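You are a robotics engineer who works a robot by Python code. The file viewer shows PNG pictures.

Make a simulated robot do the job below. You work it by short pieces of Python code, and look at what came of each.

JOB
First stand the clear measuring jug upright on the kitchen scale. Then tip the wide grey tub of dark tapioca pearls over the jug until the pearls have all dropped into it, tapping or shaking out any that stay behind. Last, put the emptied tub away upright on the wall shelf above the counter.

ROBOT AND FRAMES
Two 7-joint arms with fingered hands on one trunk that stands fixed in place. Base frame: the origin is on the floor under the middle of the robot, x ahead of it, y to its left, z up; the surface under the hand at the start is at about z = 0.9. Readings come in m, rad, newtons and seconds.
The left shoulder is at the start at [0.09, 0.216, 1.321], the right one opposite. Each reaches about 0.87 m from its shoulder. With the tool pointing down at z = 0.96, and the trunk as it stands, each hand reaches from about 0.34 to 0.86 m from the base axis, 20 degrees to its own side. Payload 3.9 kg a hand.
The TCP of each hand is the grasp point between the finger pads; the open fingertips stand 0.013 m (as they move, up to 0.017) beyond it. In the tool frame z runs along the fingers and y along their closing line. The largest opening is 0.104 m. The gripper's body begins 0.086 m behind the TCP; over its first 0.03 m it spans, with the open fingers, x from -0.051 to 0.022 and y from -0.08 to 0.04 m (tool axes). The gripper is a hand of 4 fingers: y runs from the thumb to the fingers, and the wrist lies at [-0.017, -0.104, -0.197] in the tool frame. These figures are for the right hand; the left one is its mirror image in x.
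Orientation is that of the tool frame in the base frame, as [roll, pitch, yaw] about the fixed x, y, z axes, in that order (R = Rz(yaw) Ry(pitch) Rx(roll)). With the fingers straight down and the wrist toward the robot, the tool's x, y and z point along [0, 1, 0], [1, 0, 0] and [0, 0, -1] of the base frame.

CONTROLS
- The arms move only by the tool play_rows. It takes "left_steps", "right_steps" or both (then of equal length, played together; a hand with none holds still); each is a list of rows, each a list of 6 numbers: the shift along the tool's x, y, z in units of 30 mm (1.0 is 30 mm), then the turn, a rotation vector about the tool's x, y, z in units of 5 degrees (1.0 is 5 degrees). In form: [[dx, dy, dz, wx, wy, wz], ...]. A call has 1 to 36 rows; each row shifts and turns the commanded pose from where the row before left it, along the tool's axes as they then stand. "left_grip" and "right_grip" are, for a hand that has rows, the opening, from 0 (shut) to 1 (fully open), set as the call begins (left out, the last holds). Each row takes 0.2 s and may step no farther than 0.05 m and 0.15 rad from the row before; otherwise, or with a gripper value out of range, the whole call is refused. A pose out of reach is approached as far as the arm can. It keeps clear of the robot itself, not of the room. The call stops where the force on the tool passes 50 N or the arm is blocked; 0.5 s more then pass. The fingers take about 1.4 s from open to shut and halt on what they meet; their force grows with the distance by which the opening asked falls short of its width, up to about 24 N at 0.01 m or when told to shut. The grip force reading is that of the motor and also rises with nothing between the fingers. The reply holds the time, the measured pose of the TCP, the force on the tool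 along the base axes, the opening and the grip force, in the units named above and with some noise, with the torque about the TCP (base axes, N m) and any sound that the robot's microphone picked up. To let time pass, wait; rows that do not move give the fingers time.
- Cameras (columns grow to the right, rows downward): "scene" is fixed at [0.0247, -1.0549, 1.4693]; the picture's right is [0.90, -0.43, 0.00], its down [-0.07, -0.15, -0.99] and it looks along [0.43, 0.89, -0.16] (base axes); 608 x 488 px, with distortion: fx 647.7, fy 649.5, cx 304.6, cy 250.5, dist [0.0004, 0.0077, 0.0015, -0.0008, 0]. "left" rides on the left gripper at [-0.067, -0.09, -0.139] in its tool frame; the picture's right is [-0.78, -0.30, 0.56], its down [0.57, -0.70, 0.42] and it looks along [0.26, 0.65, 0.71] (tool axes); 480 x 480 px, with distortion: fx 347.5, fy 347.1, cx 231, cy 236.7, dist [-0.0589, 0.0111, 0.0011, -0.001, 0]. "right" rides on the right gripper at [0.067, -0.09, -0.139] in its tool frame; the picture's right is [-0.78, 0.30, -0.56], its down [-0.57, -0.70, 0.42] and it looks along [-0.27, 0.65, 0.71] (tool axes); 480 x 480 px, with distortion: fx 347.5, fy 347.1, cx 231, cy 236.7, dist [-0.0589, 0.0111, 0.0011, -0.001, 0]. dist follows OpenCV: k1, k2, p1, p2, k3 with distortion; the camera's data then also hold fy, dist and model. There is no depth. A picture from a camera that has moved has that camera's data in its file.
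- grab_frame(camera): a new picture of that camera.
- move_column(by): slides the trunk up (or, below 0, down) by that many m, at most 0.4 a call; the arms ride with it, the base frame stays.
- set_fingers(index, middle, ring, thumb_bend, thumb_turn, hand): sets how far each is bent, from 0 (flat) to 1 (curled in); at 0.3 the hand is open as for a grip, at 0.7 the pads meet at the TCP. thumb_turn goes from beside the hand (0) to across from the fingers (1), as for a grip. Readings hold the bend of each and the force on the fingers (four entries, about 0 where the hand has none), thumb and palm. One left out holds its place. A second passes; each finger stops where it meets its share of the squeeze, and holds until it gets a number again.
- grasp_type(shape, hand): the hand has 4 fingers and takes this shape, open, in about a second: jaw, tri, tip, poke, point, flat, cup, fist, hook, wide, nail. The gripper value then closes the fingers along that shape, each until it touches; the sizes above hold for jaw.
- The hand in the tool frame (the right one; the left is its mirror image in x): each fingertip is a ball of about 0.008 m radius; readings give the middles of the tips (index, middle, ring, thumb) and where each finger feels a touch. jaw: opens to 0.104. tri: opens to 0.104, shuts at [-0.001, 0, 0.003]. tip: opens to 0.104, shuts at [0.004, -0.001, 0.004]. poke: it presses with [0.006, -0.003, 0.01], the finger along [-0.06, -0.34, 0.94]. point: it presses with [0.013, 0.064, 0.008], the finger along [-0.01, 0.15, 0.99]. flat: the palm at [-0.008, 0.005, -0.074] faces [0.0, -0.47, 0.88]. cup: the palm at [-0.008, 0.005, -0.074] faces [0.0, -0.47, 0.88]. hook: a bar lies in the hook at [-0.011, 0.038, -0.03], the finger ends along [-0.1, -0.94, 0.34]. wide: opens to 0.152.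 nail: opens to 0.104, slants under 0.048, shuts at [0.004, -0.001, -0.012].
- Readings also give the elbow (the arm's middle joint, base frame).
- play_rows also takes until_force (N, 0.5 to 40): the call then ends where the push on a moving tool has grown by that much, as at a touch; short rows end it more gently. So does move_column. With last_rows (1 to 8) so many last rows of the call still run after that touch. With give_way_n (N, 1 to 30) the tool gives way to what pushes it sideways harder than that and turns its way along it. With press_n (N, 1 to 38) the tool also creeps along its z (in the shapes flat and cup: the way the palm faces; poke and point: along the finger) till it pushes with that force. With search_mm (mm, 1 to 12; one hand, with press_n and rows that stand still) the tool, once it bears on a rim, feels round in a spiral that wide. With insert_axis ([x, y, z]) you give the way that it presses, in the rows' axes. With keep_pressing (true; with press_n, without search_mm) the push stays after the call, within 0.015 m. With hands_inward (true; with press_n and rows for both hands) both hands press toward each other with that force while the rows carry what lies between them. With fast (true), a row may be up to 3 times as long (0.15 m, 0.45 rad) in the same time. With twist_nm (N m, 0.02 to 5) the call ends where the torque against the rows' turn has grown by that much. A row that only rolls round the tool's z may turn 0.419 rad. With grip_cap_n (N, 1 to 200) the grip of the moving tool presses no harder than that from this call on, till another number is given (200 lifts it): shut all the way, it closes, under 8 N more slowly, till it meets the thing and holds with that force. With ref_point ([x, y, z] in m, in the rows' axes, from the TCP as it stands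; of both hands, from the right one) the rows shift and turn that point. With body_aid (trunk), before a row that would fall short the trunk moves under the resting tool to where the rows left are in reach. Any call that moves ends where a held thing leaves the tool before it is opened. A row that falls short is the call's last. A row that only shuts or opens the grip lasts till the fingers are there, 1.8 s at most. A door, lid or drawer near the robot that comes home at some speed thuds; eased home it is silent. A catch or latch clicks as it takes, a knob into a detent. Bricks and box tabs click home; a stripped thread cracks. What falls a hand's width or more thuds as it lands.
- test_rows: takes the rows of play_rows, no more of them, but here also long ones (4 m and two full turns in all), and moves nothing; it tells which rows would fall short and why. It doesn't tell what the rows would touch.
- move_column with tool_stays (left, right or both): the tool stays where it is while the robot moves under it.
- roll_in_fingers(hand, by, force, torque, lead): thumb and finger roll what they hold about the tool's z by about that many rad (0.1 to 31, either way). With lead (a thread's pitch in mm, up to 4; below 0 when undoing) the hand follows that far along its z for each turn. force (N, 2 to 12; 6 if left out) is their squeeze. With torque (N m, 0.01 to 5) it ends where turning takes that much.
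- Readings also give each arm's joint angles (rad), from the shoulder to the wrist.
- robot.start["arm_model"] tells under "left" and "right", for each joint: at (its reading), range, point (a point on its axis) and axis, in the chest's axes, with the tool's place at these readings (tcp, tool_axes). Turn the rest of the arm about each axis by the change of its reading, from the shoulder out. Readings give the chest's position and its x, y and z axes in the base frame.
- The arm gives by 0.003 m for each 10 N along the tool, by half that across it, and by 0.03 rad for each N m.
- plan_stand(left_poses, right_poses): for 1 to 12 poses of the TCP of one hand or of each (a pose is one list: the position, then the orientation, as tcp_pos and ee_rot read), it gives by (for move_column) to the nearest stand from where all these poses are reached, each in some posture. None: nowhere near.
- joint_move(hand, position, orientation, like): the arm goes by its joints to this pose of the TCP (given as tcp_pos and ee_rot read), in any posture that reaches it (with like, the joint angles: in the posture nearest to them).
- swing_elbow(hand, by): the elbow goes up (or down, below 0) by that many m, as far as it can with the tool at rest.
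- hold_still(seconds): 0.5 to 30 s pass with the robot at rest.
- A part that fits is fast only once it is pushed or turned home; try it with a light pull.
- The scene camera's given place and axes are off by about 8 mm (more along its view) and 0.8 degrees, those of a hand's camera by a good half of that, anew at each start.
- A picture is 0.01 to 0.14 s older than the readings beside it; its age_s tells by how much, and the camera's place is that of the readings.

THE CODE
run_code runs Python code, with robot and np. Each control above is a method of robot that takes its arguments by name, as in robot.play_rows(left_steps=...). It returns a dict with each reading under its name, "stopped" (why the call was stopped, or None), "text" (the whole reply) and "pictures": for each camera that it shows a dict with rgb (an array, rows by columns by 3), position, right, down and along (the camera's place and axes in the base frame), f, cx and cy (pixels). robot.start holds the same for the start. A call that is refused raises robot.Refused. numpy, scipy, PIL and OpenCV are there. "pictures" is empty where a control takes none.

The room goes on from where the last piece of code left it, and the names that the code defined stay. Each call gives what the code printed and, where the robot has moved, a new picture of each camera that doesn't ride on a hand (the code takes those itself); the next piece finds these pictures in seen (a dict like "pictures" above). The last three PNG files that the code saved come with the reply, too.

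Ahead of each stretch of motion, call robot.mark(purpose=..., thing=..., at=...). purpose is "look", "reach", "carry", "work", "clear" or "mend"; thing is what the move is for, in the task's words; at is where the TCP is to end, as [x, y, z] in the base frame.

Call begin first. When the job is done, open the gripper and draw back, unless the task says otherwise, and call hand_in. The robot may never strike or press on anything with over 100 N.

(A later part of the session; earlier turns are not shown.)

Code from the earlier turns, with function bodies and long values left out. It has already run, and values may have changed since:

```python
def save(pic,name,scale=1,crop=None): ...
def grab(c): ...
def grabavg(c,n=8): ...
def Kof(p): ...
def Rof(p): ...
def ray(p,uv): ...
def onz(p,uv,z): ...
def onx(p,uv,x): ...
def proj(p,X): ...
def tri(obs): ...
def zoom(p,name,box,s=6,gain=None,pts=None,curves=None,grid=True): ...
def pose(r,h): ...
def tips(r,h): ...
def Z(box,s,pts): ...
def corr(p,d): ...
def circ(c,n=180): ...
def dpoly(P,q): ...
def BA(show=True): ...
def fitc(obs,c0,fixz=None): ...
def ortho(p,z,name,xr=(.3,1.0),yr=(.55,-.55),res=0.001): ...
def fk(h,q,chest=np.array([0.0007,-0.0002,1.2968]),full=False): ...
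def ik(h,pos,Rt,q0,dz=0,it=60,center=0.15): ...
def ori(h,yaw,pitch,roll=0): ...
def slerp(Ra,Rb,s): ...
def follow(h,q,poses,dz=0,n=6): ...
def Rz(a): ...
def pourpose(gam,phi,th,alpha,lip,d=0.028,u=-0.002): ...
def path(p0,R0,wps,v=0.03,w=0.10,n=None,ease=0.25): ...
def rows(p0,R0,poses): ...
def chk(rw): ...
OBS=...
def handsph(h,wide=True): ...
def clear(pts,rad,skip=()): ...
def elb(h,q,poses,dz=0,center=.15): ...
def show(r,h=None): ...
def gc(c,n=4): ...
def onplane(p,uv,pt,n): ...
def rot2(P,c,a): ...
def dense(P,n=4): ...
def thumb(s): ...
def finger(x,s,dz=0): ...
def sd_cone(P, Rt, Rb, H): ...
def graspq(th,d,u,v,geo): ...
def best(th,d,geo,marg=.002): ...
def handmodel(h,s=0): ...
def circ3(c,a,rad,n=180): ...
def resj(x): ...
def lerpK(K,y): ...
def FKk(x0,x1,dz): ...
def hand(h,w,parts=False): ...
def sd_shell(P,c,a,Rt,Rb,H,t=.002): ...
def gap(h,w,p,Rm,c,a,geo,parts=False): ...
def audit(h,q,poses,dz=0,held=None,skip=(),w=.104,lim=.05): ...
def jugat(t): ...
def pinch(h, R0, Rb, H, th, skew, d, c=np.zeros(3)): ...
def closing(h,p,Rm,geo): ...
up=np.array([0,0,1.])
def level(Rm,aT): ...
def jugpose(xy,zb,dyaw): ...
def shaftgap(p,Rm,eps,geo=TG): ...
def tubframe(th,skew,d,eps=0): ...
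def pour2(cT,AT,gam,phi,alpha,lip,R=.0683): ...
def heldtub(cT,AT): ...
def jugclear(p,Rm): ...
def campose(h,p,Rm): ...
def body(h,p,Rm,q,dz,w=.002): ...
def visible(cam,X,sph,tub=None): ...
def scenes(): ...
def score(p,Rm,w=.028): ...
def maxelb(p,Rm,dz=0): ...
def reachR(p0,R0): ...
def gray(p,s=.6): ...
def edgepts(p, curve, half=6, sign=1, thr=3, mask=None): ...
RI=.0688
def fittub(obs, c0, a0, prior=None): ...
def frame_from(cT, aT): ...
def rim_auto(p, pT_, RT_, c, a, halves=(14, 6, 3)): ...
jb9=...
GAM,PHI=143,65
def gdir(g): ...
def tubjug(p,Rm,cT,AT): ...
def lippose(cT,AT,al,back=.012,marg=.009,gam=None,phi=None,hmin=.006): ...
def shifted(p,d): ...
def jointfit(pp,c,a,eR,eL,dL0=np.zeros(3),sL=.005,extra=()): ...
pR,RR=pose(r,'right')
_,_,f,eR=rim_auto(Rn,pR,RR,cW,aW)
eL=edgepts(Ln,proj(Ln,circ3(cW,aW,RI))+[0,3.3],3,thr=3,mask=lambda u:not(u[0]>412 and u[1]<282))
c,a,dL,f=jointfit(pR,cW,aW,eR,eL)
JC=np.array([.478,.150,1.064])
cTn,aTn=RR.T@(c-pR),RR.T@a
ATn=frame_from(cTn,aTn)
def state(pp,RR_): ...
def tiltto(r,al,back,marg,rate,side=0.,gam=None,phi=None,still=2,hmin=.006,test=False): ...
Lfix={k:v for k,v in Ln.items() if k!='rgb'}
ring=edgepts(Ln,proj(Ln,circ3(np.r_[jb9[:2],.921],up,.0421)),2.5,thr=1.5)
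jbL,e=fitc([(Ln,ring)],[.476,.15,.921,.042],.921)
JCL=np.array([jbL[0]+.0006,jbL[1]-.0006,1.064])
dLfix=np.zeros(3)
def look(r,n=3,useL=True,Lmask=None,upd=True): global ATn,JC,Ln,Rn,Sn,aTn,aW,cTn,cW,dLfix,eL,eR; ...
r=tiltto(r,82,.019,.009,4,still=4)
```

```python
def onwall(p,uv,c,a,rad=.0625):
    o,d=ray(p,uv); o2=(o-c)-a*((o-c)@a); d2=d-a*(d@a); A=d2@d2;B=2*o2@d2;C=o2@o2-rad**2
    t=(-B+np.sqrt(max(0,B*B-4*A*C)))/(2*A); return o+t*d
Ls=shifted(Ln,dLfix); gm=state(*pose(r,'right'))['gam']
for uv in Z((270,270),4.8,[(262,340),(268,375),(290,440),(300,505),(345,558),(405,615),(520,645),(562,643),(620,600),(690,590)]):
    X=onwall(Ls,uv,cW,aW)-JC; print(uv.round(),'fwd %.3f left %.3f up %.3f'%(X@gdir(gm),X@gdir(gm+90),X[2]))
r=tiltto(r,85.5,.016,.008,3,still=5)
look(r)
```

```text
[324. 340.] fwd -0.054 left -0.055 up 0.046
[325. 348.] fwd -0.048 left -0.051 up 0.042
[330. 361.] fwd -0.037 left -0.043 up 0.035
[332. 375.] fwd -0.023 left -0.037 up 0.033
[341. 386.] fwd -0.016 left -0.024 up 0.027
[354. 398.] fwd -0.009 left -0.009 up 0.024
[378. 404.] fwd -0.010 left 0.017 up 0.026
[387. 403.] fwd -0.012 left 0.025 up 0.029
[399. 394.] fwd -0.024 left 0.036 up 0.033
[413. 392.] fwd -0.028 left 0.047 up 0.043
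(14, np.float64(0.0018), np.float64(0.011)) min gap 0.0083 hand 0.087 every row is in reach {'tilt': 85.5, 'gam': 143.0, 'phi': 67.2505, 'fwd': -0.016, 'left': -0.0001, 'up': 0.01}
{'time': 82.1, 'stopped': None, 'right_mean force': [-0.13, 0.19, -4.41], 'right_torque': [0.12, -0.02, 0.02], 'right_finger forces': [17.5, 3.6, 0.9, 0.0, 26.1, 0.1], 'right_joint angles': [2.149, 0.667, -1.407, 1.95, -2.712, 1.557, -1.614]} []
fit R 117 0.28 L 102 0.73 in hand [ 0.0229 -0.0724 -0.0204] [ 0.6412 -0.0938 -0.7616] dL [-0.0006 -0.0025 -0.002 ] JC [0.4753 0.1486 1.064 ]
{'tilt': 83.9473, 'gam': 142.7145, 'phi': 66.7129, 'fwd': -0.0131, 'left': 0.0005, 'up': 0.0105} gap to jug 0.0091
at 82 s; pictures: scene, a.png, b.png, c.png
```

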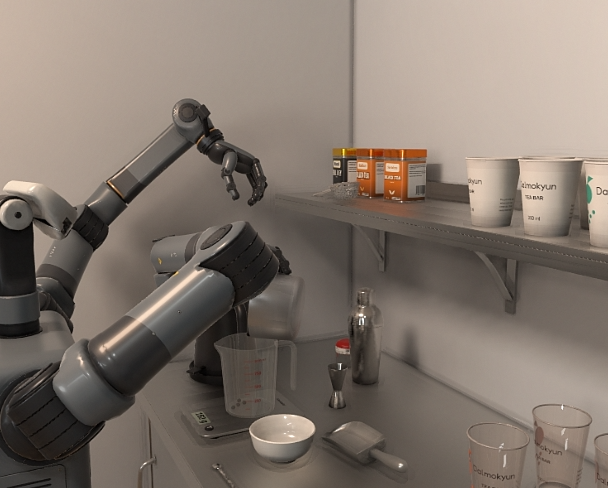

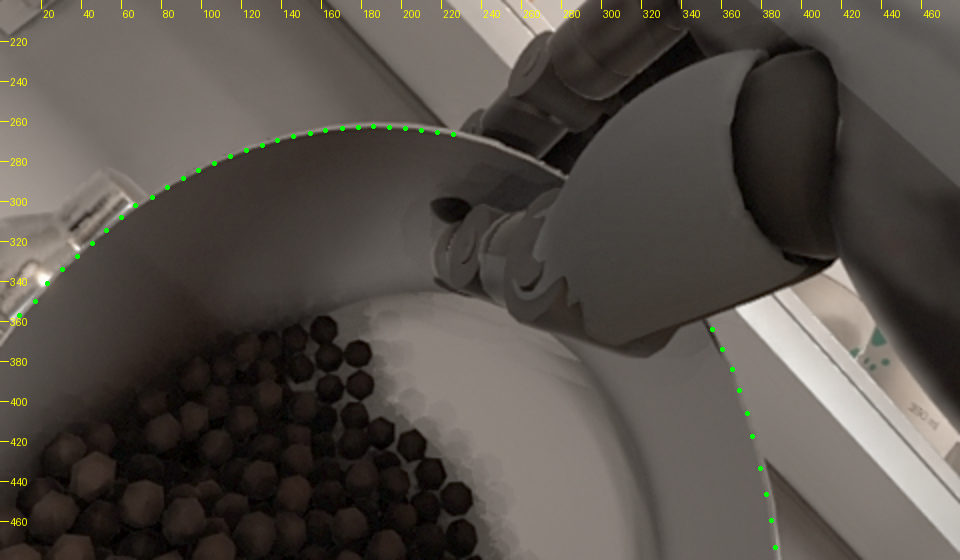

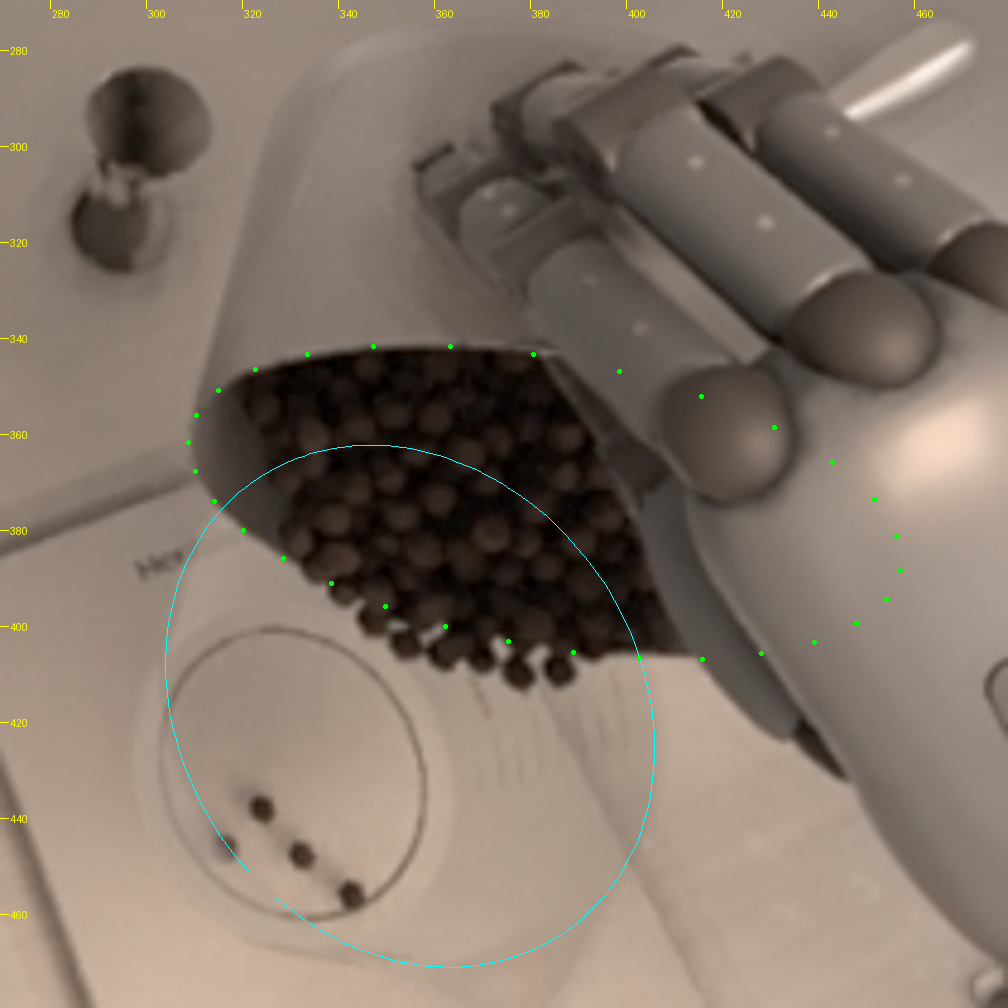

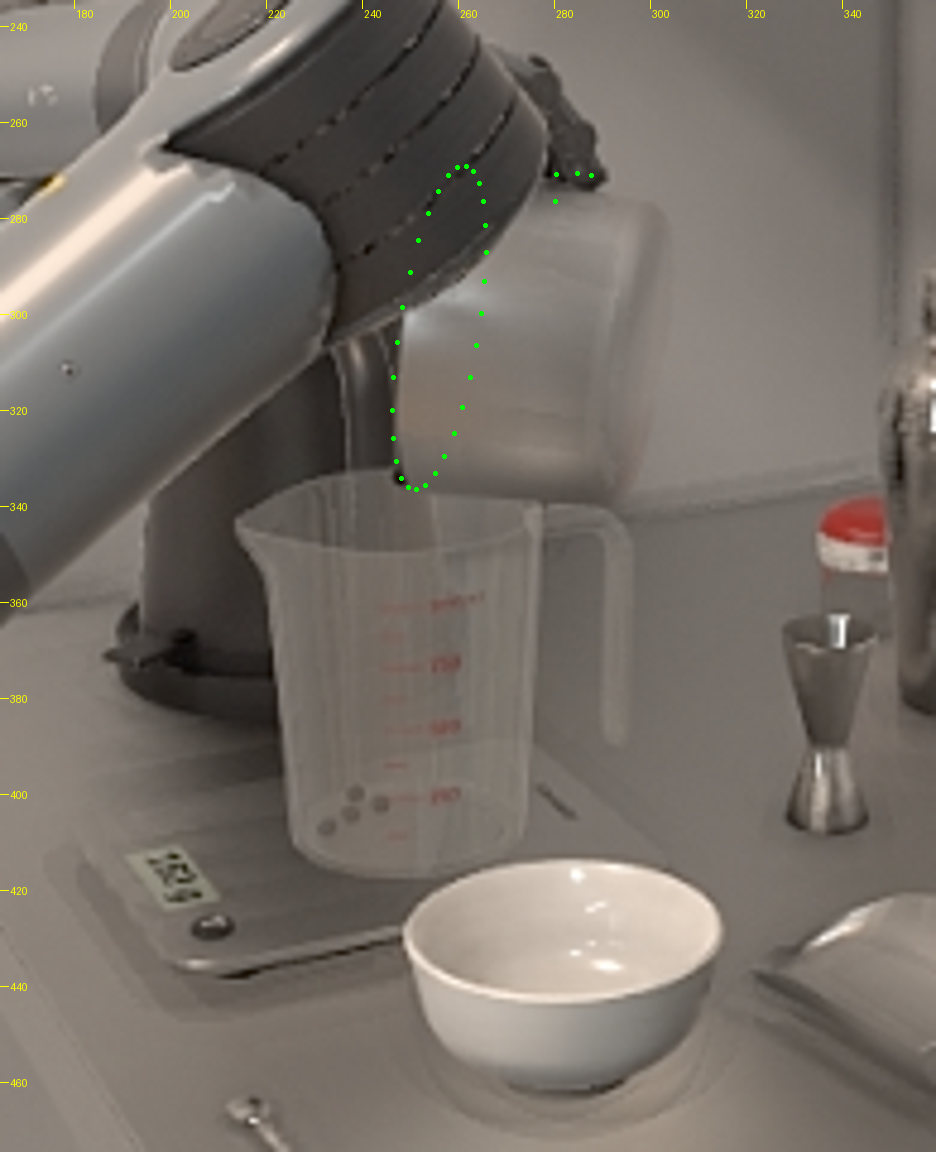

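```python
import time,shutil,importlib.util
print(shutil.which('gcc'),shutil.which('cc'),importlib.util.find_spec('numba'))
# heap outline on the tub's bottom and wall from the right camera
pR,RR=pose(r,'right'); s0=state(pR,RR); lat=gdir(s0['gam']+90); upv=np.cross(aW,lat); upv*=np.sign(upv[2])
for uv in Z((0,200),2,[(323,330),(357,353),(360,385),(380,432),(412,445),(432,472),(455,498),(460,533)]):
    X=onplane(Rn,uv,cW-.077*aW,aW)-cW; print('bottom: lat %.3f height %.3f'%(X@lat,X@upv+.0635))
for uv in Z((0,200),2,[(245,352),(195,375),(150,405),(100,440),(62,455),(20,495)]):
    X=onwall(Rn,uv,cW,aW,.061)-cW; print('wall: lat %.3f height %.3f behind rim %.3f'%(X@lat,X@upv+.0635,-X@aW))
print('pearl size',29/2/347.5*np.linalg.norm(onplane(Rn,Z((0,200),2,[(380,432)])[0],cW-.077*aW,aW)-Rn['position']))
```

```text
None None None
bottom: lat -0.055 height 0.083
bottom: lat -0.042 height 0.085
bottom: lat -0.035 height 0.080
bottom: lat -0.022 height 0.076
bottom: lat -0.013 height 0.079
bottom: lat -0.005 height 0.078
bottom: lat 0.004 height 0.078
bottom: lat 0.010 height 0.074
wall: lat -0.061 height 0.064 behind rim 0.066
wall: lat -0.060 height 0.052 behind rim 0.054
wall: lat -0.057 height 0.042 behind rim 0.045
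wall: lat -0.052 height 0.032 behind rim 0.033
wall: lat -0.050 height 0.028 behind rim 0.023
wall: lat -0.045 height 0.022 behind rim 0.015
pearl size 0.008621500377176752
at 82 s; pictures: none, as the robot has not moved
```

```python
from scipy.spatial import cKDTree
import copy
class DEM:
    def __init__(s,N=400,r=.0044,mu=.4,muw=.3,Bo=1.,Bow=1.,seed=0):
        g=np.random.default_rng(seed); s.r=r; s.mu,s.muw,s.Bo,s.Bow=mu,muw,Bo,Bow; P=[]; z=-.082+r
        while len(P)<N:
            off=g.uniform(-r,r,2)
            for i in range(-8,9):
                for j in range(-8,9):
                    x,y=(i+.5*(j%2))*2.25*r+off[0],j*1.95*r+off[1]
                    if np.hypot(x,y)<.063-r: P.append([x+g.normal()*2e-4,y+g.normal()*2e-4,z])
            z+=2.05*r
        s.x=np.array(P[:N]); s.v=np.zeros((N,3)); s.on=np.ones(N,bool); s.tw=np.zeros((2,N,3)); s.keys=np.zeros(0,int); s.tp=np.zeros((0,3)); s.out=[]; s.t=0; s.nl()
    def nl(s):
        idx=np.where(s.on)[0]; pr=idx[cKDTree(s.x[idx]).query_pairs(2*s.r+.002,output_type='ndarray')].reshape(-1,2); k=pr[:,0]*1000+pr[:,1]; o=np.argsort(k); pr,k=pr[o],k[o]
        tp=np.zeros((len(k),3))
        if len(s.keys) and len(k):
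            i=np.clip(np.searchsorted(s.keys,k),0,len(s.keys)-1); m=s.keys[i]==k; tp[m]=s.tp[i[m]]
        s.i,s.j,s.keys,s.tp,s.x0=pr[:,0],pr[:,1],k,tp,s.x.copy()
    def con(s,n,d,vr,tt,mu,Bo,dt):
        k=6e5; c=600.
        vn=(vr*n).sum(1); fn=np.where(d>0,np.maximum(0,k*d-c*vn),0); vt=vr-vn[:,None]*n
        tt+=vt*dt; tt-=n*(tt*n).sum(1)[:,None]; ft=-.6*k*tt-.3*c*vt; m=np.sqrt((ft*ft).sum(1))+1e-12; sc=np.minimum(1,mu*fn/m); ft*=sc[:,None]
        sl=sc<1; tt[sl]=-ft[sl]/(.6*k)
        return n*(fn-np.where(d>-2e-4,Bo*9.81,0))[:,None]+ft
    def run(s,T,al,acc=None,h=.010):
        dt=4e-4; N=len(s.x)
        for it in range(int(T/dt)):
            t=it*dt; a=np.radians(al(t)); gv=np.array([np.sin(a),0,-np.cos(a)]); fw=np.array([np.cos(a),0,np.sin(a)])
            F=np.tile(9.81*gv-(acc(t)*fw if acc else 0),(N,1))
            D_=s.x[s.i]-s.x[s.j]; L_=np.sqrt((D_*D_).sum(1)); f=s.con(D_/L_[:,None],2*s.r-L_,s.v[s.i]-s.v[s.j],s.tp,s.mu,s.Bo,dt)
            for c in range(3): F[:,c]+=np.bincount(s.i,f[:,c],N)-np.bincount(s.j,f[:,c],N)
            F+=s.con(np.tile([0,0,1.],(N,1)),s.r-(s.x[:,2]+.082),s.v,s.tw[0],s.muw,s.Bow,dt)
            rho=np.hypot(s.x[:,0],s.x[:,1])+1e-9; zz=np.minimum(0,s.x[:,2]+(rho-.0688)*.06); dr=rho-(.0688+.06*zz); dz=s.x[:,2]-zz; L_=np.hypot(dr,dz)+1e-9
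            F+=s.con(np.c_[s.x[:,0]/rho*dr,s.x[:,1]/rho*dr,dz]/L_[:,None],s.r-L_,s.v,s.tw[1],s.muw,s.Bow,dt)
            s.v+=F*dt*s.on[:,None]; s.x+=s.v*dt
            if it%5==0:
                rel=s.x-[.0688,0,0]; go=s.on&(rel@gv>h)&(s.x[:,2]>-.002)
                if go.any():
                    for k in np.where(go)[0]: s.out.append((rel[k]@fw,rel[k,1],np.degrees(a)))
                    s.on[go]=False; s.v[go]=0; s.x[go]=[0,0,5]; s.nl()
                elif ((s.x-s.x0)**2).sum(1).max()>1e-6: s.nl()
            if not s.on.any(): break
    def stat(s):
        X=s.x[s.on]; return 'front %.3f top %.3f out %d'%(np.sort(-X[:,2])[:6].mean(),.0635-np.sort(X[:,0])[:6].mean(),len(s.out)) if len(X)>6 else 'out %d'%len(s.out)
t0=time.time(); sims={}
for par in ((.3,.3,1,1),(.5,.3,1,1),(.3,.25,3,3)):
    d_=DEM(420,.0044,*par); d_.run(.4,lambda t:0); o=['fill %.3f'%(np.sort(d_.x[:,2])[-80:].mean()+.082)]
    for a0,a1,T in ((0,45,1),(45,63,1.),(63,72,.8),(72,81,1.),(81,84,.6)):
        d_.run(T,lambda t:a0+(a1-a0)*min(1,t/T*1.3)); o.append('%d: '%a1+d_.stat())
    sims[par]=d_; print(par,' | '.join(o),round(time.time()-t0))
```

```text
(0.3, 0.3, 1, 1) fill 0.022 | 45: front 0.056 top 0.110 out 0 | 63: front 0.056 top 0.108 out 0 | 72: front 0.055 top 0.108 out 0 | 81: front 0.055 top 0.108 out 0 | 84: front 0.055 top 0.108 out 0 8
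(0.5, 0.3, 1, 1) fill 0.024 | 45: front 0.054 top 0.103 out 0 | 63: front 0.055 top 0.102 out 0 | 72: front 0.055 top 0.102 out 0 | 81: front 0.055 top 0.101 out 0 | 84: front 0.054 top 0.101 out 0 16
(0.3, 0.25, 3, 3) fill 0.024 | 45: front 0.054 top 0.108 out 0 | 63: front 0.054 top 0.104 out 0 | 72: front 0.054 top 0.102 out 0 | 81: front 0.054 top 0.101 out 0 | 84: front 0.054 top 0.101 out 0 23
at 82 s; pictures: none, as the robot has not moved
```

```python
t0=time.time()
for par in ((.3,.3,.2,.2),(.15,.3,.5,.5),(.15,.15,.5,.5),(.1,.2,1,1),(.2,.15,.3,1),(.3,.15,.1,.5),(.2,.3,.1,.1),(.1,.1,1.5,1.5),(.4,.2,0,0)):
    d_=DEM(420,.0044,*par); d_.run(.4,lambda t:0); o=[]
    for a0,a1,T in ((0,45,1),(45,63,1.),(63,72,.8),(72,81,1.),(81,84,.6)):
        d_.run(T,lambda t:a0+(a1-a0)*min(1,t/T*1.3)); o.append('%d: '%a1+d_.stat())
    sims[par]=d_; print(par,' | '.join(o),round(time.time()-t0))
```

```text
(0.3, 0.3, 0.2, 0.2) 45: front 0.055 top 0.110 out 0 | 63: front 0.053 top 0.108 out 0 | 72: front 0.050 top 0.107 out 0 | 81: front 0.050 top 0.107 out 0 | 84: front 0.044 top 0.107 out 0 6
(0.15, 0.3, 0.5, 0.5) 45: front 0.055 top 0.114 out 0 | 63: front 0.053 top 0.112 out 0 | 72: front 0.049 top 0.112 out 0 | 81: front 0.038 top 0.112 out 0 | 84: front 0.038 top 0.112 out 0 12
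(0.15, 0.15, 0.5, 0.5) 45: front 0.055 top 0.113 out 0 | 63: front 0.053 top 0.113 out 0 | 72: front 0.053 top 0.112 out 0 | 81: front 0.013 top 0.108 out 0 | 84: front 0.013 top 0.108 out 0 18
(0.1, 0.2, 1, 1) 45: front 0.056 top 0.117 out 0 | 63: front 0.051 top 0.112 out 0 | 72: front 0.051 top 0.112 out 0 | 81: front 0.029 top 0.109 out 0 | 84: front 0.024 top 0.109 out 0 24
(0.2, 0.15, 0.3, 1) 45: front 0.054 top 0.122 out 0 | 63: front 0.053 top 0.122 out 0 | 72: front 0.051 top 0.122 out 0 | 81: front 0.021 top 0.122 out 0 | 84: front 0.021 top 0.122 out 0 30
(0.3, 0.15, 0.1, 0.5) 45: front 0.054 top 0.115 out 0 | 63: front 0.053 top 0.114 out 0 | 72: front 0.052 top 0.114 out 0 | 81: front 0.049 top 0.113 out 0 | 84: front 0.019 top 0.113 out 0 36
(0.2, 0.3, 0.1, 0.1) 45: front 0.054 top 0.113 out 0 | 63: front 0.054 top 0.111 out 0 | 72: front 0.049 top 0.111 out 0 | 81: front 0.038 top 0.111 out 0 | 84: front 0.026 top 0.111 out 0 42
(0.1, 0.1, 1.5, 1.5) 45: front 0.056 top 0.113 out 0 | 63: front 0.055 top 0.108 out 0 | 72: front 0.053 top 0.106 out 0 | 81: front 0.028 top 0.099 out 0 | 84: front 0.021 top 0.098 out 0 48
(0.4, 0.2, 0, 0) 45: front 0.055 top 0.111 out 0 | 63: front 0.051 top 0.110 out 0 | 72: front 0.048 top 0.108 out 0 | 81: front 0.041 top 0.108 out 0 | 84: front 0.041 top 0.108 out 0 54
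at 82 s; pictures: none, as the robot has not moved
```

```python
def cr(a,b): return np.stack([a[:,1]*b[:,2]-a[:,2]*b[:,1],a[:,2]*b[:,0]-a[:,0]*b[:,2],a[:,0]*b[:,1]-a[:,1]*b[:,0]],1)
class DEM2(DEM):
    def __init__(s,mu,muw,Bo,Bow,mr,seed=0):
        s.mr=mr; super().__init__(420,.0044,mu,muw,Bo,Bow,seed); s.w=np.zeros_like(s.x); s.tw=np.zeros((2,len(s.x),6))
    def nl(s):
        idx=np.where(s.on)[0]; pr=idx[cKDTree(s.x[idx]).query_pairs(2*s.r+.0015,output_type='ndarray')].reshape(-1,2); k=pr[:,0]*1000+pr[:,1]; o=np.argsort(k); pr,k=pr[o],k[o]
        tp=np.zeros((len(k),6))
        if len(s.keys) and len(k):
            i=np.clip(np.searchsorted(s.keys,k),0,len(s.keys)-1); m=s.keys[i]==k; tp[m]=s.tp[i[m]]
        s.i,s.j,s.keys,s.tp,s.x0=pr[:,0],pr[:,1],k,tp,s.x.copy()
    def con(s,n,d,vr,wd,T,mu,Bo,dt):
        k=6e5; c=500.; tt=T[:,:3]; tr=T[:,3:]
        vn=(vr*n).sum(1); fn=np.where(d>0,np.maximum(0,k*d-c*vn),0); vt=vr-vn[:,None]*n
        tt+=vt*dt; tt-=n*(tt*n).sum(1)[:,None]; ft=-.29*k*tt-.15*c*vt; ft*=np.minimum(1,mu*fn/(np.sqrt((ft*ft).sum(1))+1e-12))[:,None]
        sl=(ft*ft).sum(1)>=(mu*fn)**2*.999; tt[sl]=-ft[sl]/(.29*k)
        tr+=wd*dt; m=-.1*k*tr-.05*c*wd; m*=np.minimum(1,s.mr*fn/(np.sqrt((m*m).sum(1))+1e-12))[:,None]
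        sl=(m*m).sum(1)>=(s.mr*fn)**2*.999; tr[sl]=-m[sl]/(.1*k)
        return n*(fn-np.where(d>-2e-4,Bo*9.81,0))[:,None]+ft,-cr(n,ft),m
    def run(s,T,al,acc=None,h=.010):
        dt=4e-4; N=len(s.x); ez=np.tile([0,0,1.],(N,1))   # w is spin times radius
        for it in range(int(T/dt)):
            t=it*dt; a=np.radians(al(t)); gv=np.array([np.sin(a),0,-np.cos(a)]); fw=np.array([np.cos(a),0,np.sin(a)])
            F=np.tile(9.81*gv-(acc(t)*fw if acc else 0),(N,1)); M=np.zeros((N,3))
            D_=s.x[s.i]-s.x[s.j]; L_=np.sqrt((D_*D_).sum(1)); n=D_/L_[:,None]; wi,wj=s.w[s.i],s.w[s.j]
            f,m1,m2=s.con(n,2*s.r-L_,s.v[s.i]-s.v[s.j]-cr(wi+wj,n),wi-wj,s.tp,s.mu,s.Bo,dt)
            for c in range(3):
                F[:,c]+=np.bincount(s.i,f[:,c],N)-np.bincount(s.j,f[:,c],N); M[:,c]+=np.bincount(s.i,m1[:,c]+m2[:,c],N)+np.bincount(s.j,m1[:,c]-m2[:,c],N)
            f,m1,m2=s.con(ez,s.r-(s.x[:,2]+.082),s.v-cr(s.w,ez),s.w,s.tw[0],s.muw,s.Bow,dt); F+=f; M+=m1+m2
            rho=np.hypot(s.x[:,0],s.x[:,1])+1e-9; zz=np.minimum(0,s.x[:,2]+(rho-.0688)*.06); dr=rho-(.0688+.06*zz); dz=s.x[:,2]-zz; L_=np.hypot(dr,dz)+1e-9
            n=np.c_[s.x[:,0]/rho*dr,s.x[:,1]/rho*dr,dz]/L_[:,None]
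            f,m1,m2=s.con(n,s.r-L_,s.v-cr(s.w,n),s.w,s.tw[1],s.muw,s.Bow,dt); F+=f; M+=m1+m2
            s.v+=F*dt*s.on[:,None]; s.w+=2.5*M*dt; s.x+=s.v*dt
            if it%5==0:
                rel=s.x-[.0688,0,0]; go=s.on&(rel@gv>h)&(s.x[:,2]>-.002)
                if go.any():
                    for k in np.where(go)[0]: s.out.append((rel[k]@fw,rel[k,1],np.degrees(a)))
                    s.on[go]=False; s.v[go]=0; s.x[go]=[0,0,5]; s.nl()
                elif ((s.x-s.x0)**2).sum(1).max()>.5e-6: s.nl()
            if not s.on.any(): break
t0=time.time(); sims={}
for par in ((.5,.4,.5,.5,.1),(.5,.4,1.5,1.5,.1),(.4,.3,1,1,.2),(.6,.3,.3,.3,.3),(.5,.5,2.5,2.5,.05),(.3,.3,2,2,.1)):
    d_=DEM2(*par); d_.run(.4,lambda t:0); o=[]
    for a0,a1,T in ((0,45,1),(45,63,1.),(63,72,.8),(72,81,1.),(81,84,.6)):
        d_.run(T,lambda t:a0+(a1-a0)*min(1,t/T*1.3)); o.append('%d: '%a1+d_.stat())
    sims[par]=d_; print(par,' | '.join(o),round(time.time()-t0))
```

```text
(0.5, 0.4, 0.5, 0.5, 0.1) 45: front 0.053 top 0.112 out 0 | 63: front 0.052 top 0.111 out 0 | 72: front 0.044 top 0.110 out 0 | 81: front 0.040 top 0.110 out 0 | 84: front 0.040 top 0.110 out 0 12
(0.5, 0.4, 1.5, 1.5, 0.1) 45: front 0.055 top 0.112 out 0 | 63: front 0.055 top 0.111 out 0 | 72: front 0.055 top 0.110 out 0 | 81: front 0.055 top 0.109 out 0 | 84: front 0.053 top 0.105 out 0 23
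(0.4, 0.3, 1, 1, 0.2) 45: front 0.055 top 0.109 out 0 | 63: front 0.055 top 0.107 out 0 | 72: front 0.054 top 0.107 out 0 | 81: front 0.034 top 0.104 out 0 | 84: front 0.008 top 0.104 out 7 35
(0.6, 0.3, 0.3, 0.3, 0.3) 45: front 0.056 top 0.109 out 0 | 63: front 0.043 top 0.107 out 0 | 72: front 0.042 top 0.107 out 0 | 81: front 0.040 top 0.107 out 0 | 84: front 0.039 top 0.107 out 0 46
(0.5, 0.5, 2.5, 2.5, 0.05) 45: front 0.054 top 0.112 out 0 | 63: front 0.054 top 0.110 out 0 | 72: front 0.054 top 0.110 out 0 | 81: front 0.054 top 0.108 out 0 | 84: front 0.054 top 0.108 out 0 58
(0.3, 0.3, 2, 2, 0.1) 45: front 0.055 top 0.108 out 0 | 63: front 0.055 top 0.107 out 0 | 72: front 0.055 top 0.106 out 0 | 81: front 0.055 top 0.106 out 0 | 84: front 0.054 top 0.105 out 0 69
at 82 s; pictures: none, as the robot has not moved
```

```python
t0=time.time()
for par in ((.4,.3,.3,.3,.08),(.3,.2,.5,.5,.1),(.5,.3,.1,.1,.15),(.3,.3,.6,.6,.03),(.4,.15,.7,.3,.1),(.2,.2,1,1,.05)):
    d_=DEM2(*par); d_.run(.4,lambda t:0); o=[]
    for a0,a1,T in ((0,45,1),(45,63,1.),(63,72,.8),(72,81,1.),(81,84,.6)):
        d_.run(T,lambda t:a0+(a1-a0)*min(1,t/T*1.3)); o.append('%d: '%a1+d_.stat())
    sims[par]=d_; print(par,' | '.join(o),round(time.time()-t0))
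```

```text
(0.4, 0.3, 0.3, 0.3, 0.08) 45: front 0.051 top 0.112 out 0 | 63: front 0.051 top 0.111 out 0 | 72: front 0.050 top 0.111 out 0 | 81: front 0.024 top 0.109 out 1 | 84: front 0.008 top 0.108 out 5 12
(0.3, 0.2, 0.5, 0.5, 0.1) 45: front 0.054 top 0.112 out 0 | 63: front 0.052 top 0.110 out 0 | 72: front 0.047 top 0.110 out 0 | 81: front 0.027 top 0.107 out 0 | 84: front 0.026 top 0.107 out 0 23
(0.5, 0.3, 0.1, 0.1, 0.15) 45: front 0.051 top 0.112 out 0 | 63: front 0.047 top 0.110 out 0 | 72: front 0.047 top 0.110 out 0 | 81: front 0.045 top 0.110 out 0 | 84: front 0.045 top 0.110 out 0 35
(0.3, 0.3, 0.6, 0.6, 0.03) 45: front 0.055 top 0.113 out 0 | 63: front 0.044 top 0.110 out 0 | 72: front 0.043 top 0.110 out 0 | 81: front 0.037 top 0.110 out 0 | 84: front 0.036 top 0.110 out 0 46
(0.4, 0.15, 0.7, 0.3, 0.1) 45: front 0.056 top 0.111 out 0 | 63: front 0.047 top 0.109 out 0 | 72: front 0.035 top 0.109 out 0 | 81: front 0.034 top 0.109 out 0 | 84: front 0.034 top 0.108 out 0 58
(0.2, 0.2, 1, 1, 0.05) 45: front 0.056 top 0.114 out 0 | 63: front 0.045 top 0.107 out 0 | 72: front 0.045 top 0.107 out 0 | 81: front 0.023 top 0.105 out 0 | 84: front 0.027 top 0.105 out 0 70
at 82 s; pictures: none, as the robot has not moved
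```

```python
def miss(d_,back=.015):
    o=np.array(d_.out).reshape(-1,3); rr=np.hypot(o[:,0]-back,o[:,1])
    return 'out %d >53mm %d >58mm %d maxlat %.3f fwd95 %.3f'%(len(o),(rr>.053).sum(),(rr>.058).sum(),np.abs(o[:,1]).max() if len(o) else 0,np.percentile(o[:,0],95) if len(o) else 0)
t0=time.time()
sel=[(.4,.3,1,1,.2),(.4,.3,.3,.3,.08),(.2,.2,1,1,.05),(.4,.15,.7,.3,.1)]
for par in sel:
    d_=copy.deepcopy(sims[par]); d_.run(9,lambda t:84+4*t,h=.008); print(par,'steady',miss(d_),'angles',np.percentile([o[2] for o in d_.out],[10,50,90]).round(),round(time.time()-t0))
```

```text
(0.4, 0.3, 1, 1, 0.2) steady out 403 >53mm 0 >58mm 0 maxlat 0.045 fwd95 0.034 angles [106. 108. 116.] 16
(0.4, 0.3, 0.3, 0.3, 0.08) steady out 420 >53mm 0 >58mm 0 maxlat 0.037 fwd95 0.020 angles [ 95. 100. 104.] 27
(0.2, 0.2, 1, 1, 0.05) steady out 365 >53mm 1 >58mm 1 maxlat 0.035 fwd95 0.026 angles [ 97.  98. 106.] 43
(0.4, 0.15, 0.7, 0.3, 0.1) steady out 420 >53mm 0 >58mm 0 maxlat 0.044 fwd95 0.026 angles [89. 90. 98.] 50
at 82 s; pictures: none, as the robot has not moved
```

```python
t0=time.time()
for par in sel:
    d_=copy.deepcopy(sims[par]); d_.run(9,lambda t:84+3*t,acc=lambda t:1.5*np.sin(2*np.pi*2.5*t),h=.012); print(par,'shake',miss(d_),'angles',np.percentile([o[2] for o in d_.out],[10,50,90]).round(),round(time.time()-t0))
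```

```text
(0.4, 0.3, 1, 1, 0.2) shake out 284 >53mm 0 >58mm 0 maxlat 0.051 fwd95 0.028 angles [ 98. 106. 107.] 18
(0.4, 0.3, 0.3, 0.3, 0.08) shake out 420 >53mm 0 >58mm 0 maxlat 0.037 fwd95 0.023 angles [ 92.  95. 101.] 30
(0.2, 0.2, 1, 1, 0.05) shake out 369 >53mm 30 >58mm 29 maxlat 0.208 fwd95 0.016 angles [ 90.  96. 102.] 46
(0.4, 0.15, 0.7, 0.3, 0.1) shake out 420 >53mm 0 >58mm 0 maxlat 0.044 fwd95 0.018 angles [86. 90. 94.] 52
at 82 s; pictures: none, as the robot has not moved
```

```python
look(r,upd=False)
```

```text
fit R 117 0.28 L 96 0.74 in hand [ 0.0228 -0.0719 -0.0203] [ 0.6401 -0.086  -0.7635] dL [-0.0007 -0.0016  0.0015] JC [0.4753 0.1486 1.064 ]
{'tilt': 83.4937, 'gam': 142.6115, 'phi': 66.6387, 'fwd': -0.0128, 'left': 0.0, 'up': 0.011} gap to jug 0.0094
at 82 s; pictures: a.png, b.png, c.png
```

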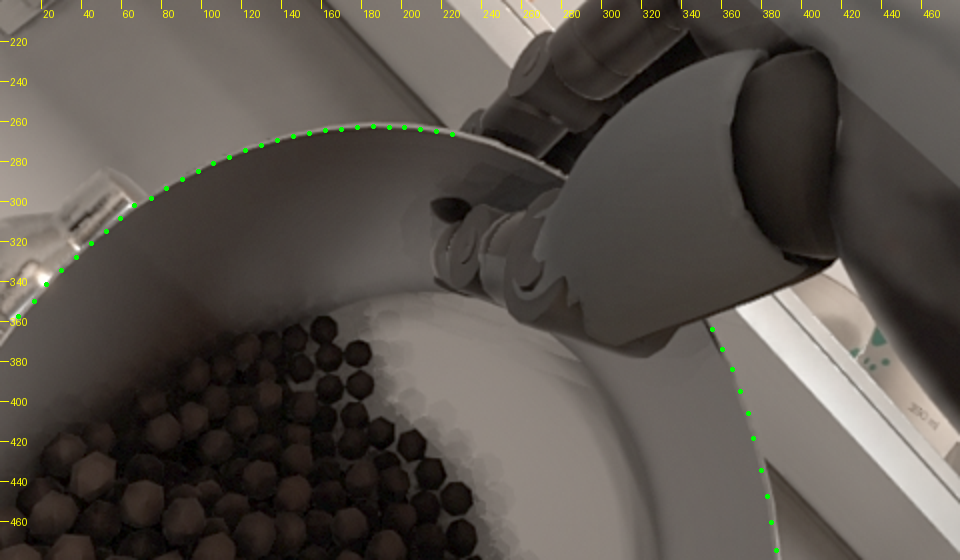

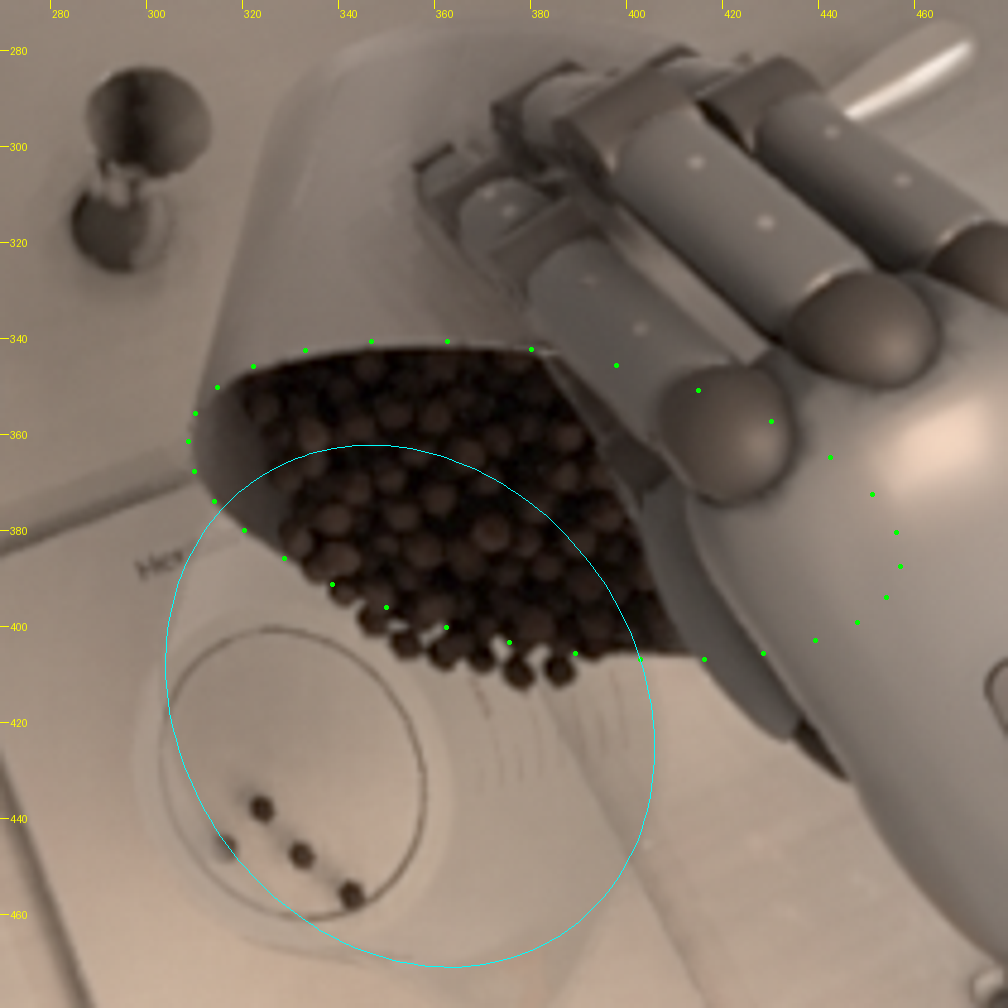

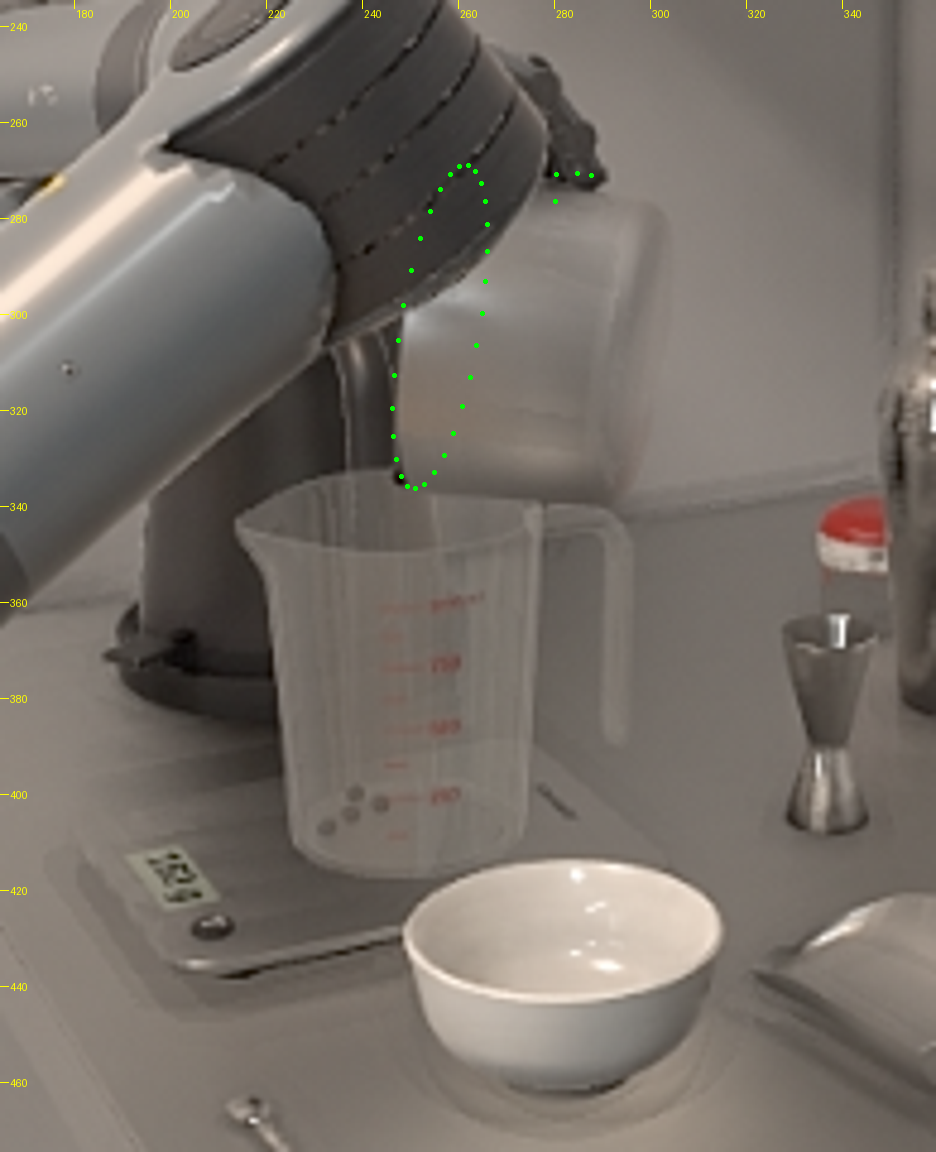

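```python
r=tiltto(r,90,.015,.008,3.2,still=4)
look(r,upd=False)
```

```text
(15, np.float64(0.0016), np.float64(0.012)) min gap 0.0081 hand 0.073 every row is in reach {'tilt': 90.0, 'gam': 143.0, 'phi': 66.7149, 'fwd': -0.015, 'left': 0.0001, 'up': 0.006}
{'time': 85.2, 'stopped': None, 'right_mean force': [0.07, -0.42, -4.48], 'right_torque': [0.13, 0.01, 0.0], 'right_finger forces': [17.7, 3.4, 1.6, 0.0, 26.8, 0.0], 'right_joint angles': [2.33, 0.613, -1.578, 1.96, -2.688, 1.552, -1.508]} []
fit R 116 0.25 L 77 0.59 in hand [ 0.025  -0.0712 -0.0235] [ 0.6391 -0.0481 -0.7676] dL [-0.0023 -0.0037 -0.0011] JC [0.4753 0.1486 1.064 ]
{'tilt': 87.9936, 'gam': 142.4599, 'phi': 66.7094, 'fwd': -0.0092, 'left': 0.0015, 'up': 0.0085} gap to jug 0.0095
at 85 s; pictures: scene, a.png, b.png, c.png
```

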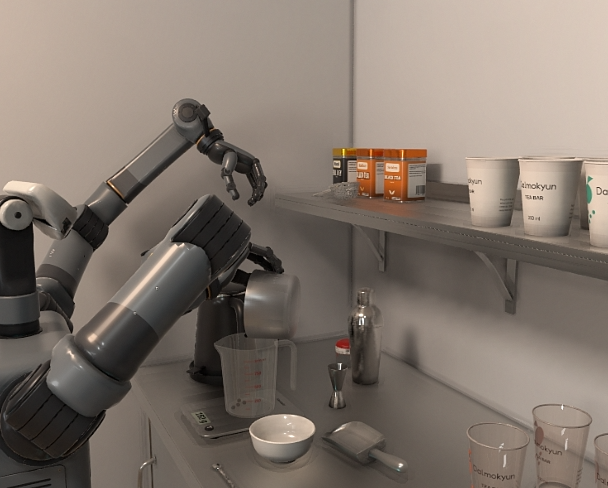

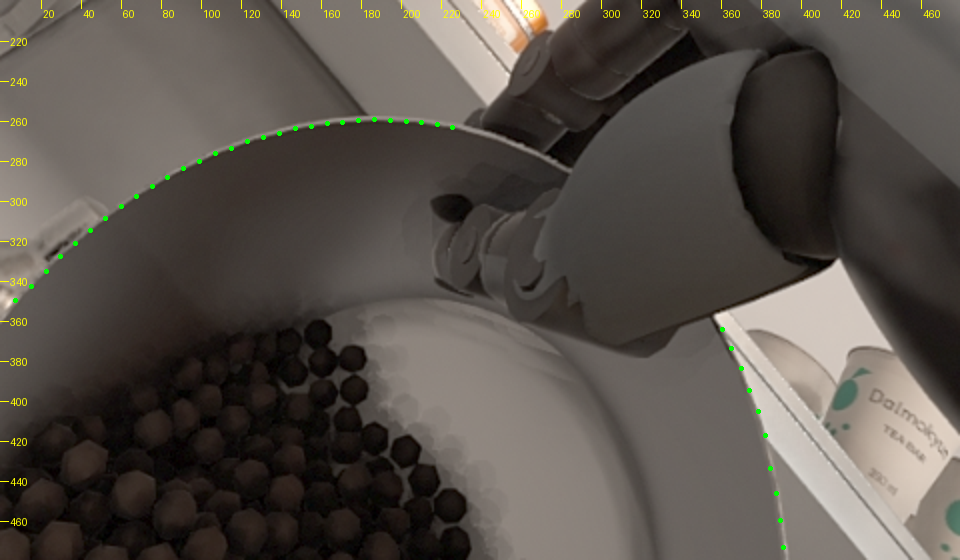

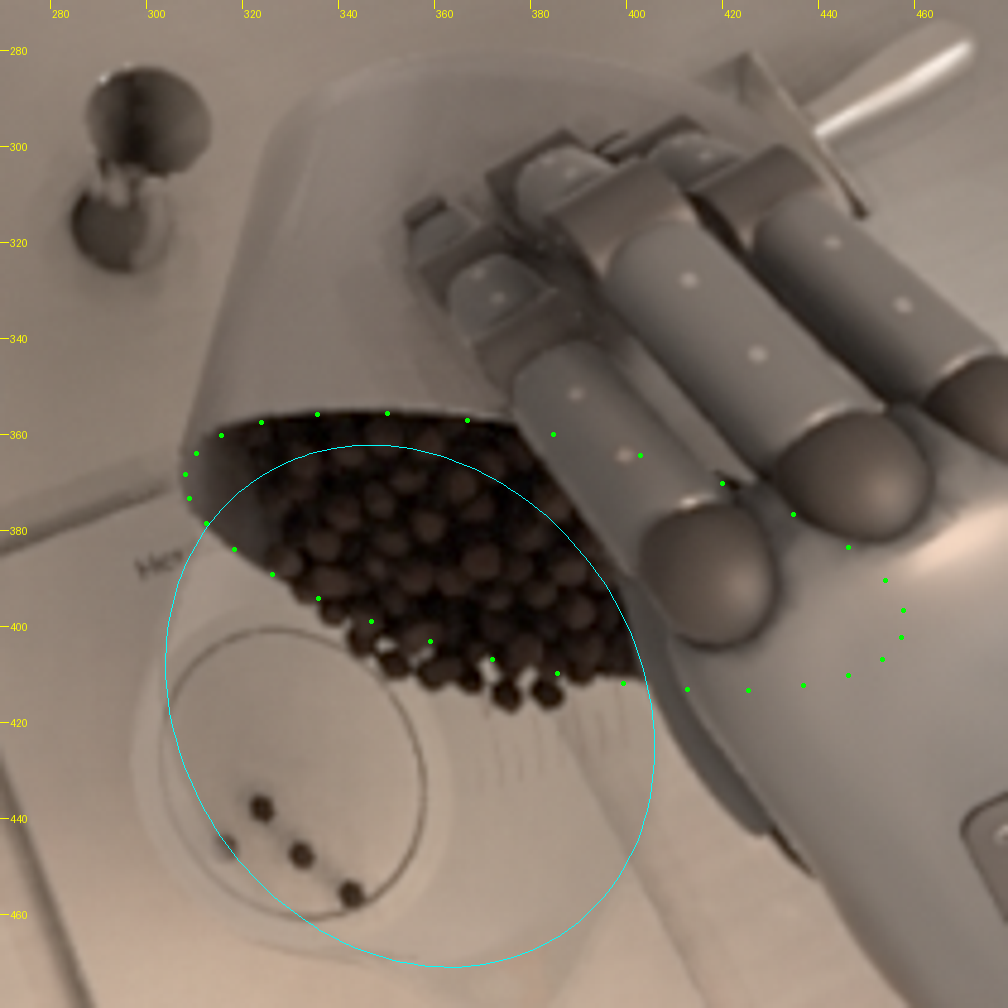

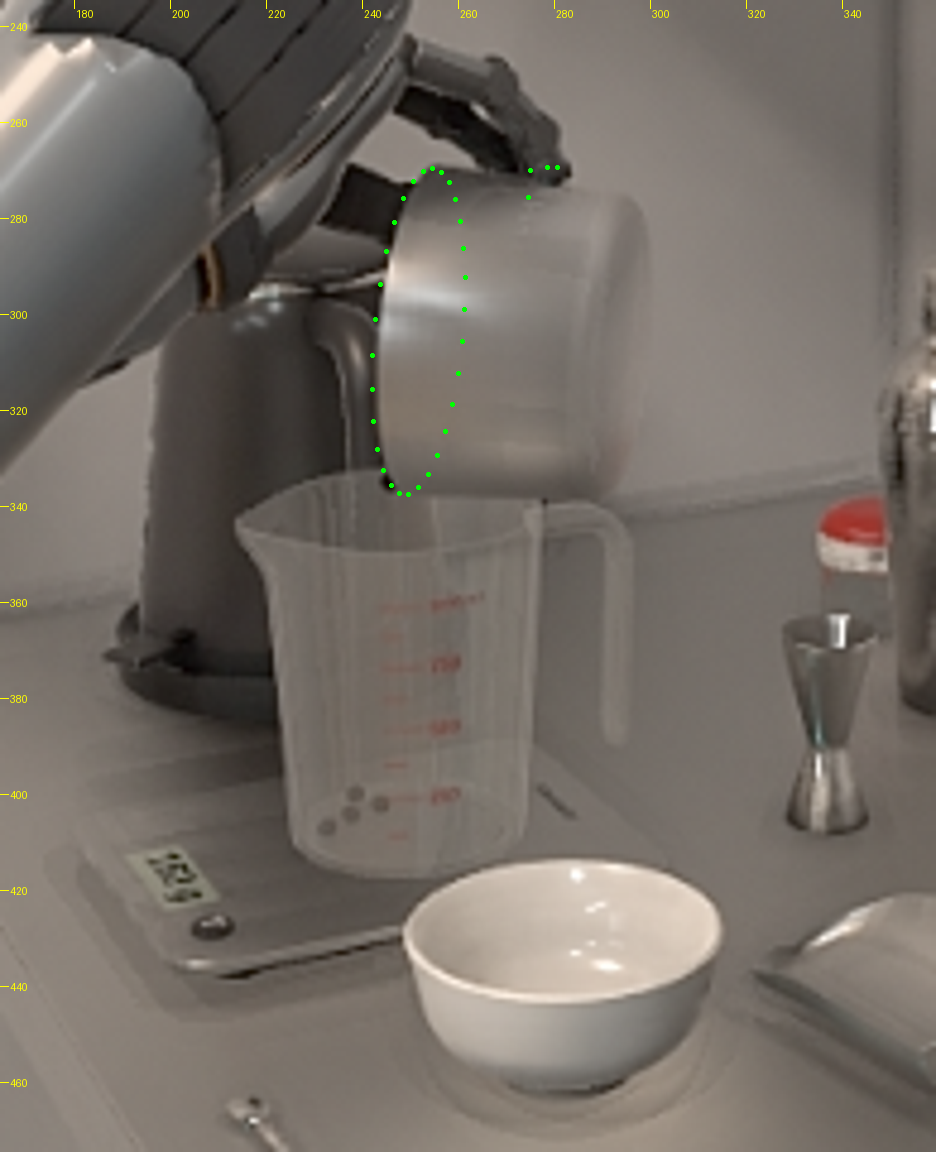

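```python
rim=circ3(cW,aW,RI,720); lp=rim[rim[:,2].argmin()]
print(proj(Sn,np.array([JC,lp])))
zoom(Sn,'c.png',(205,255,310,365),9,0.7,pts=proj(Sn,np.vstack([rim[::24],circ3(JC,up,.061,36),[JC]])))
```

```text
[[247.7002 339.6442]
 [251.7029 336.1139]]
at 85 s; pictures: c.png
```

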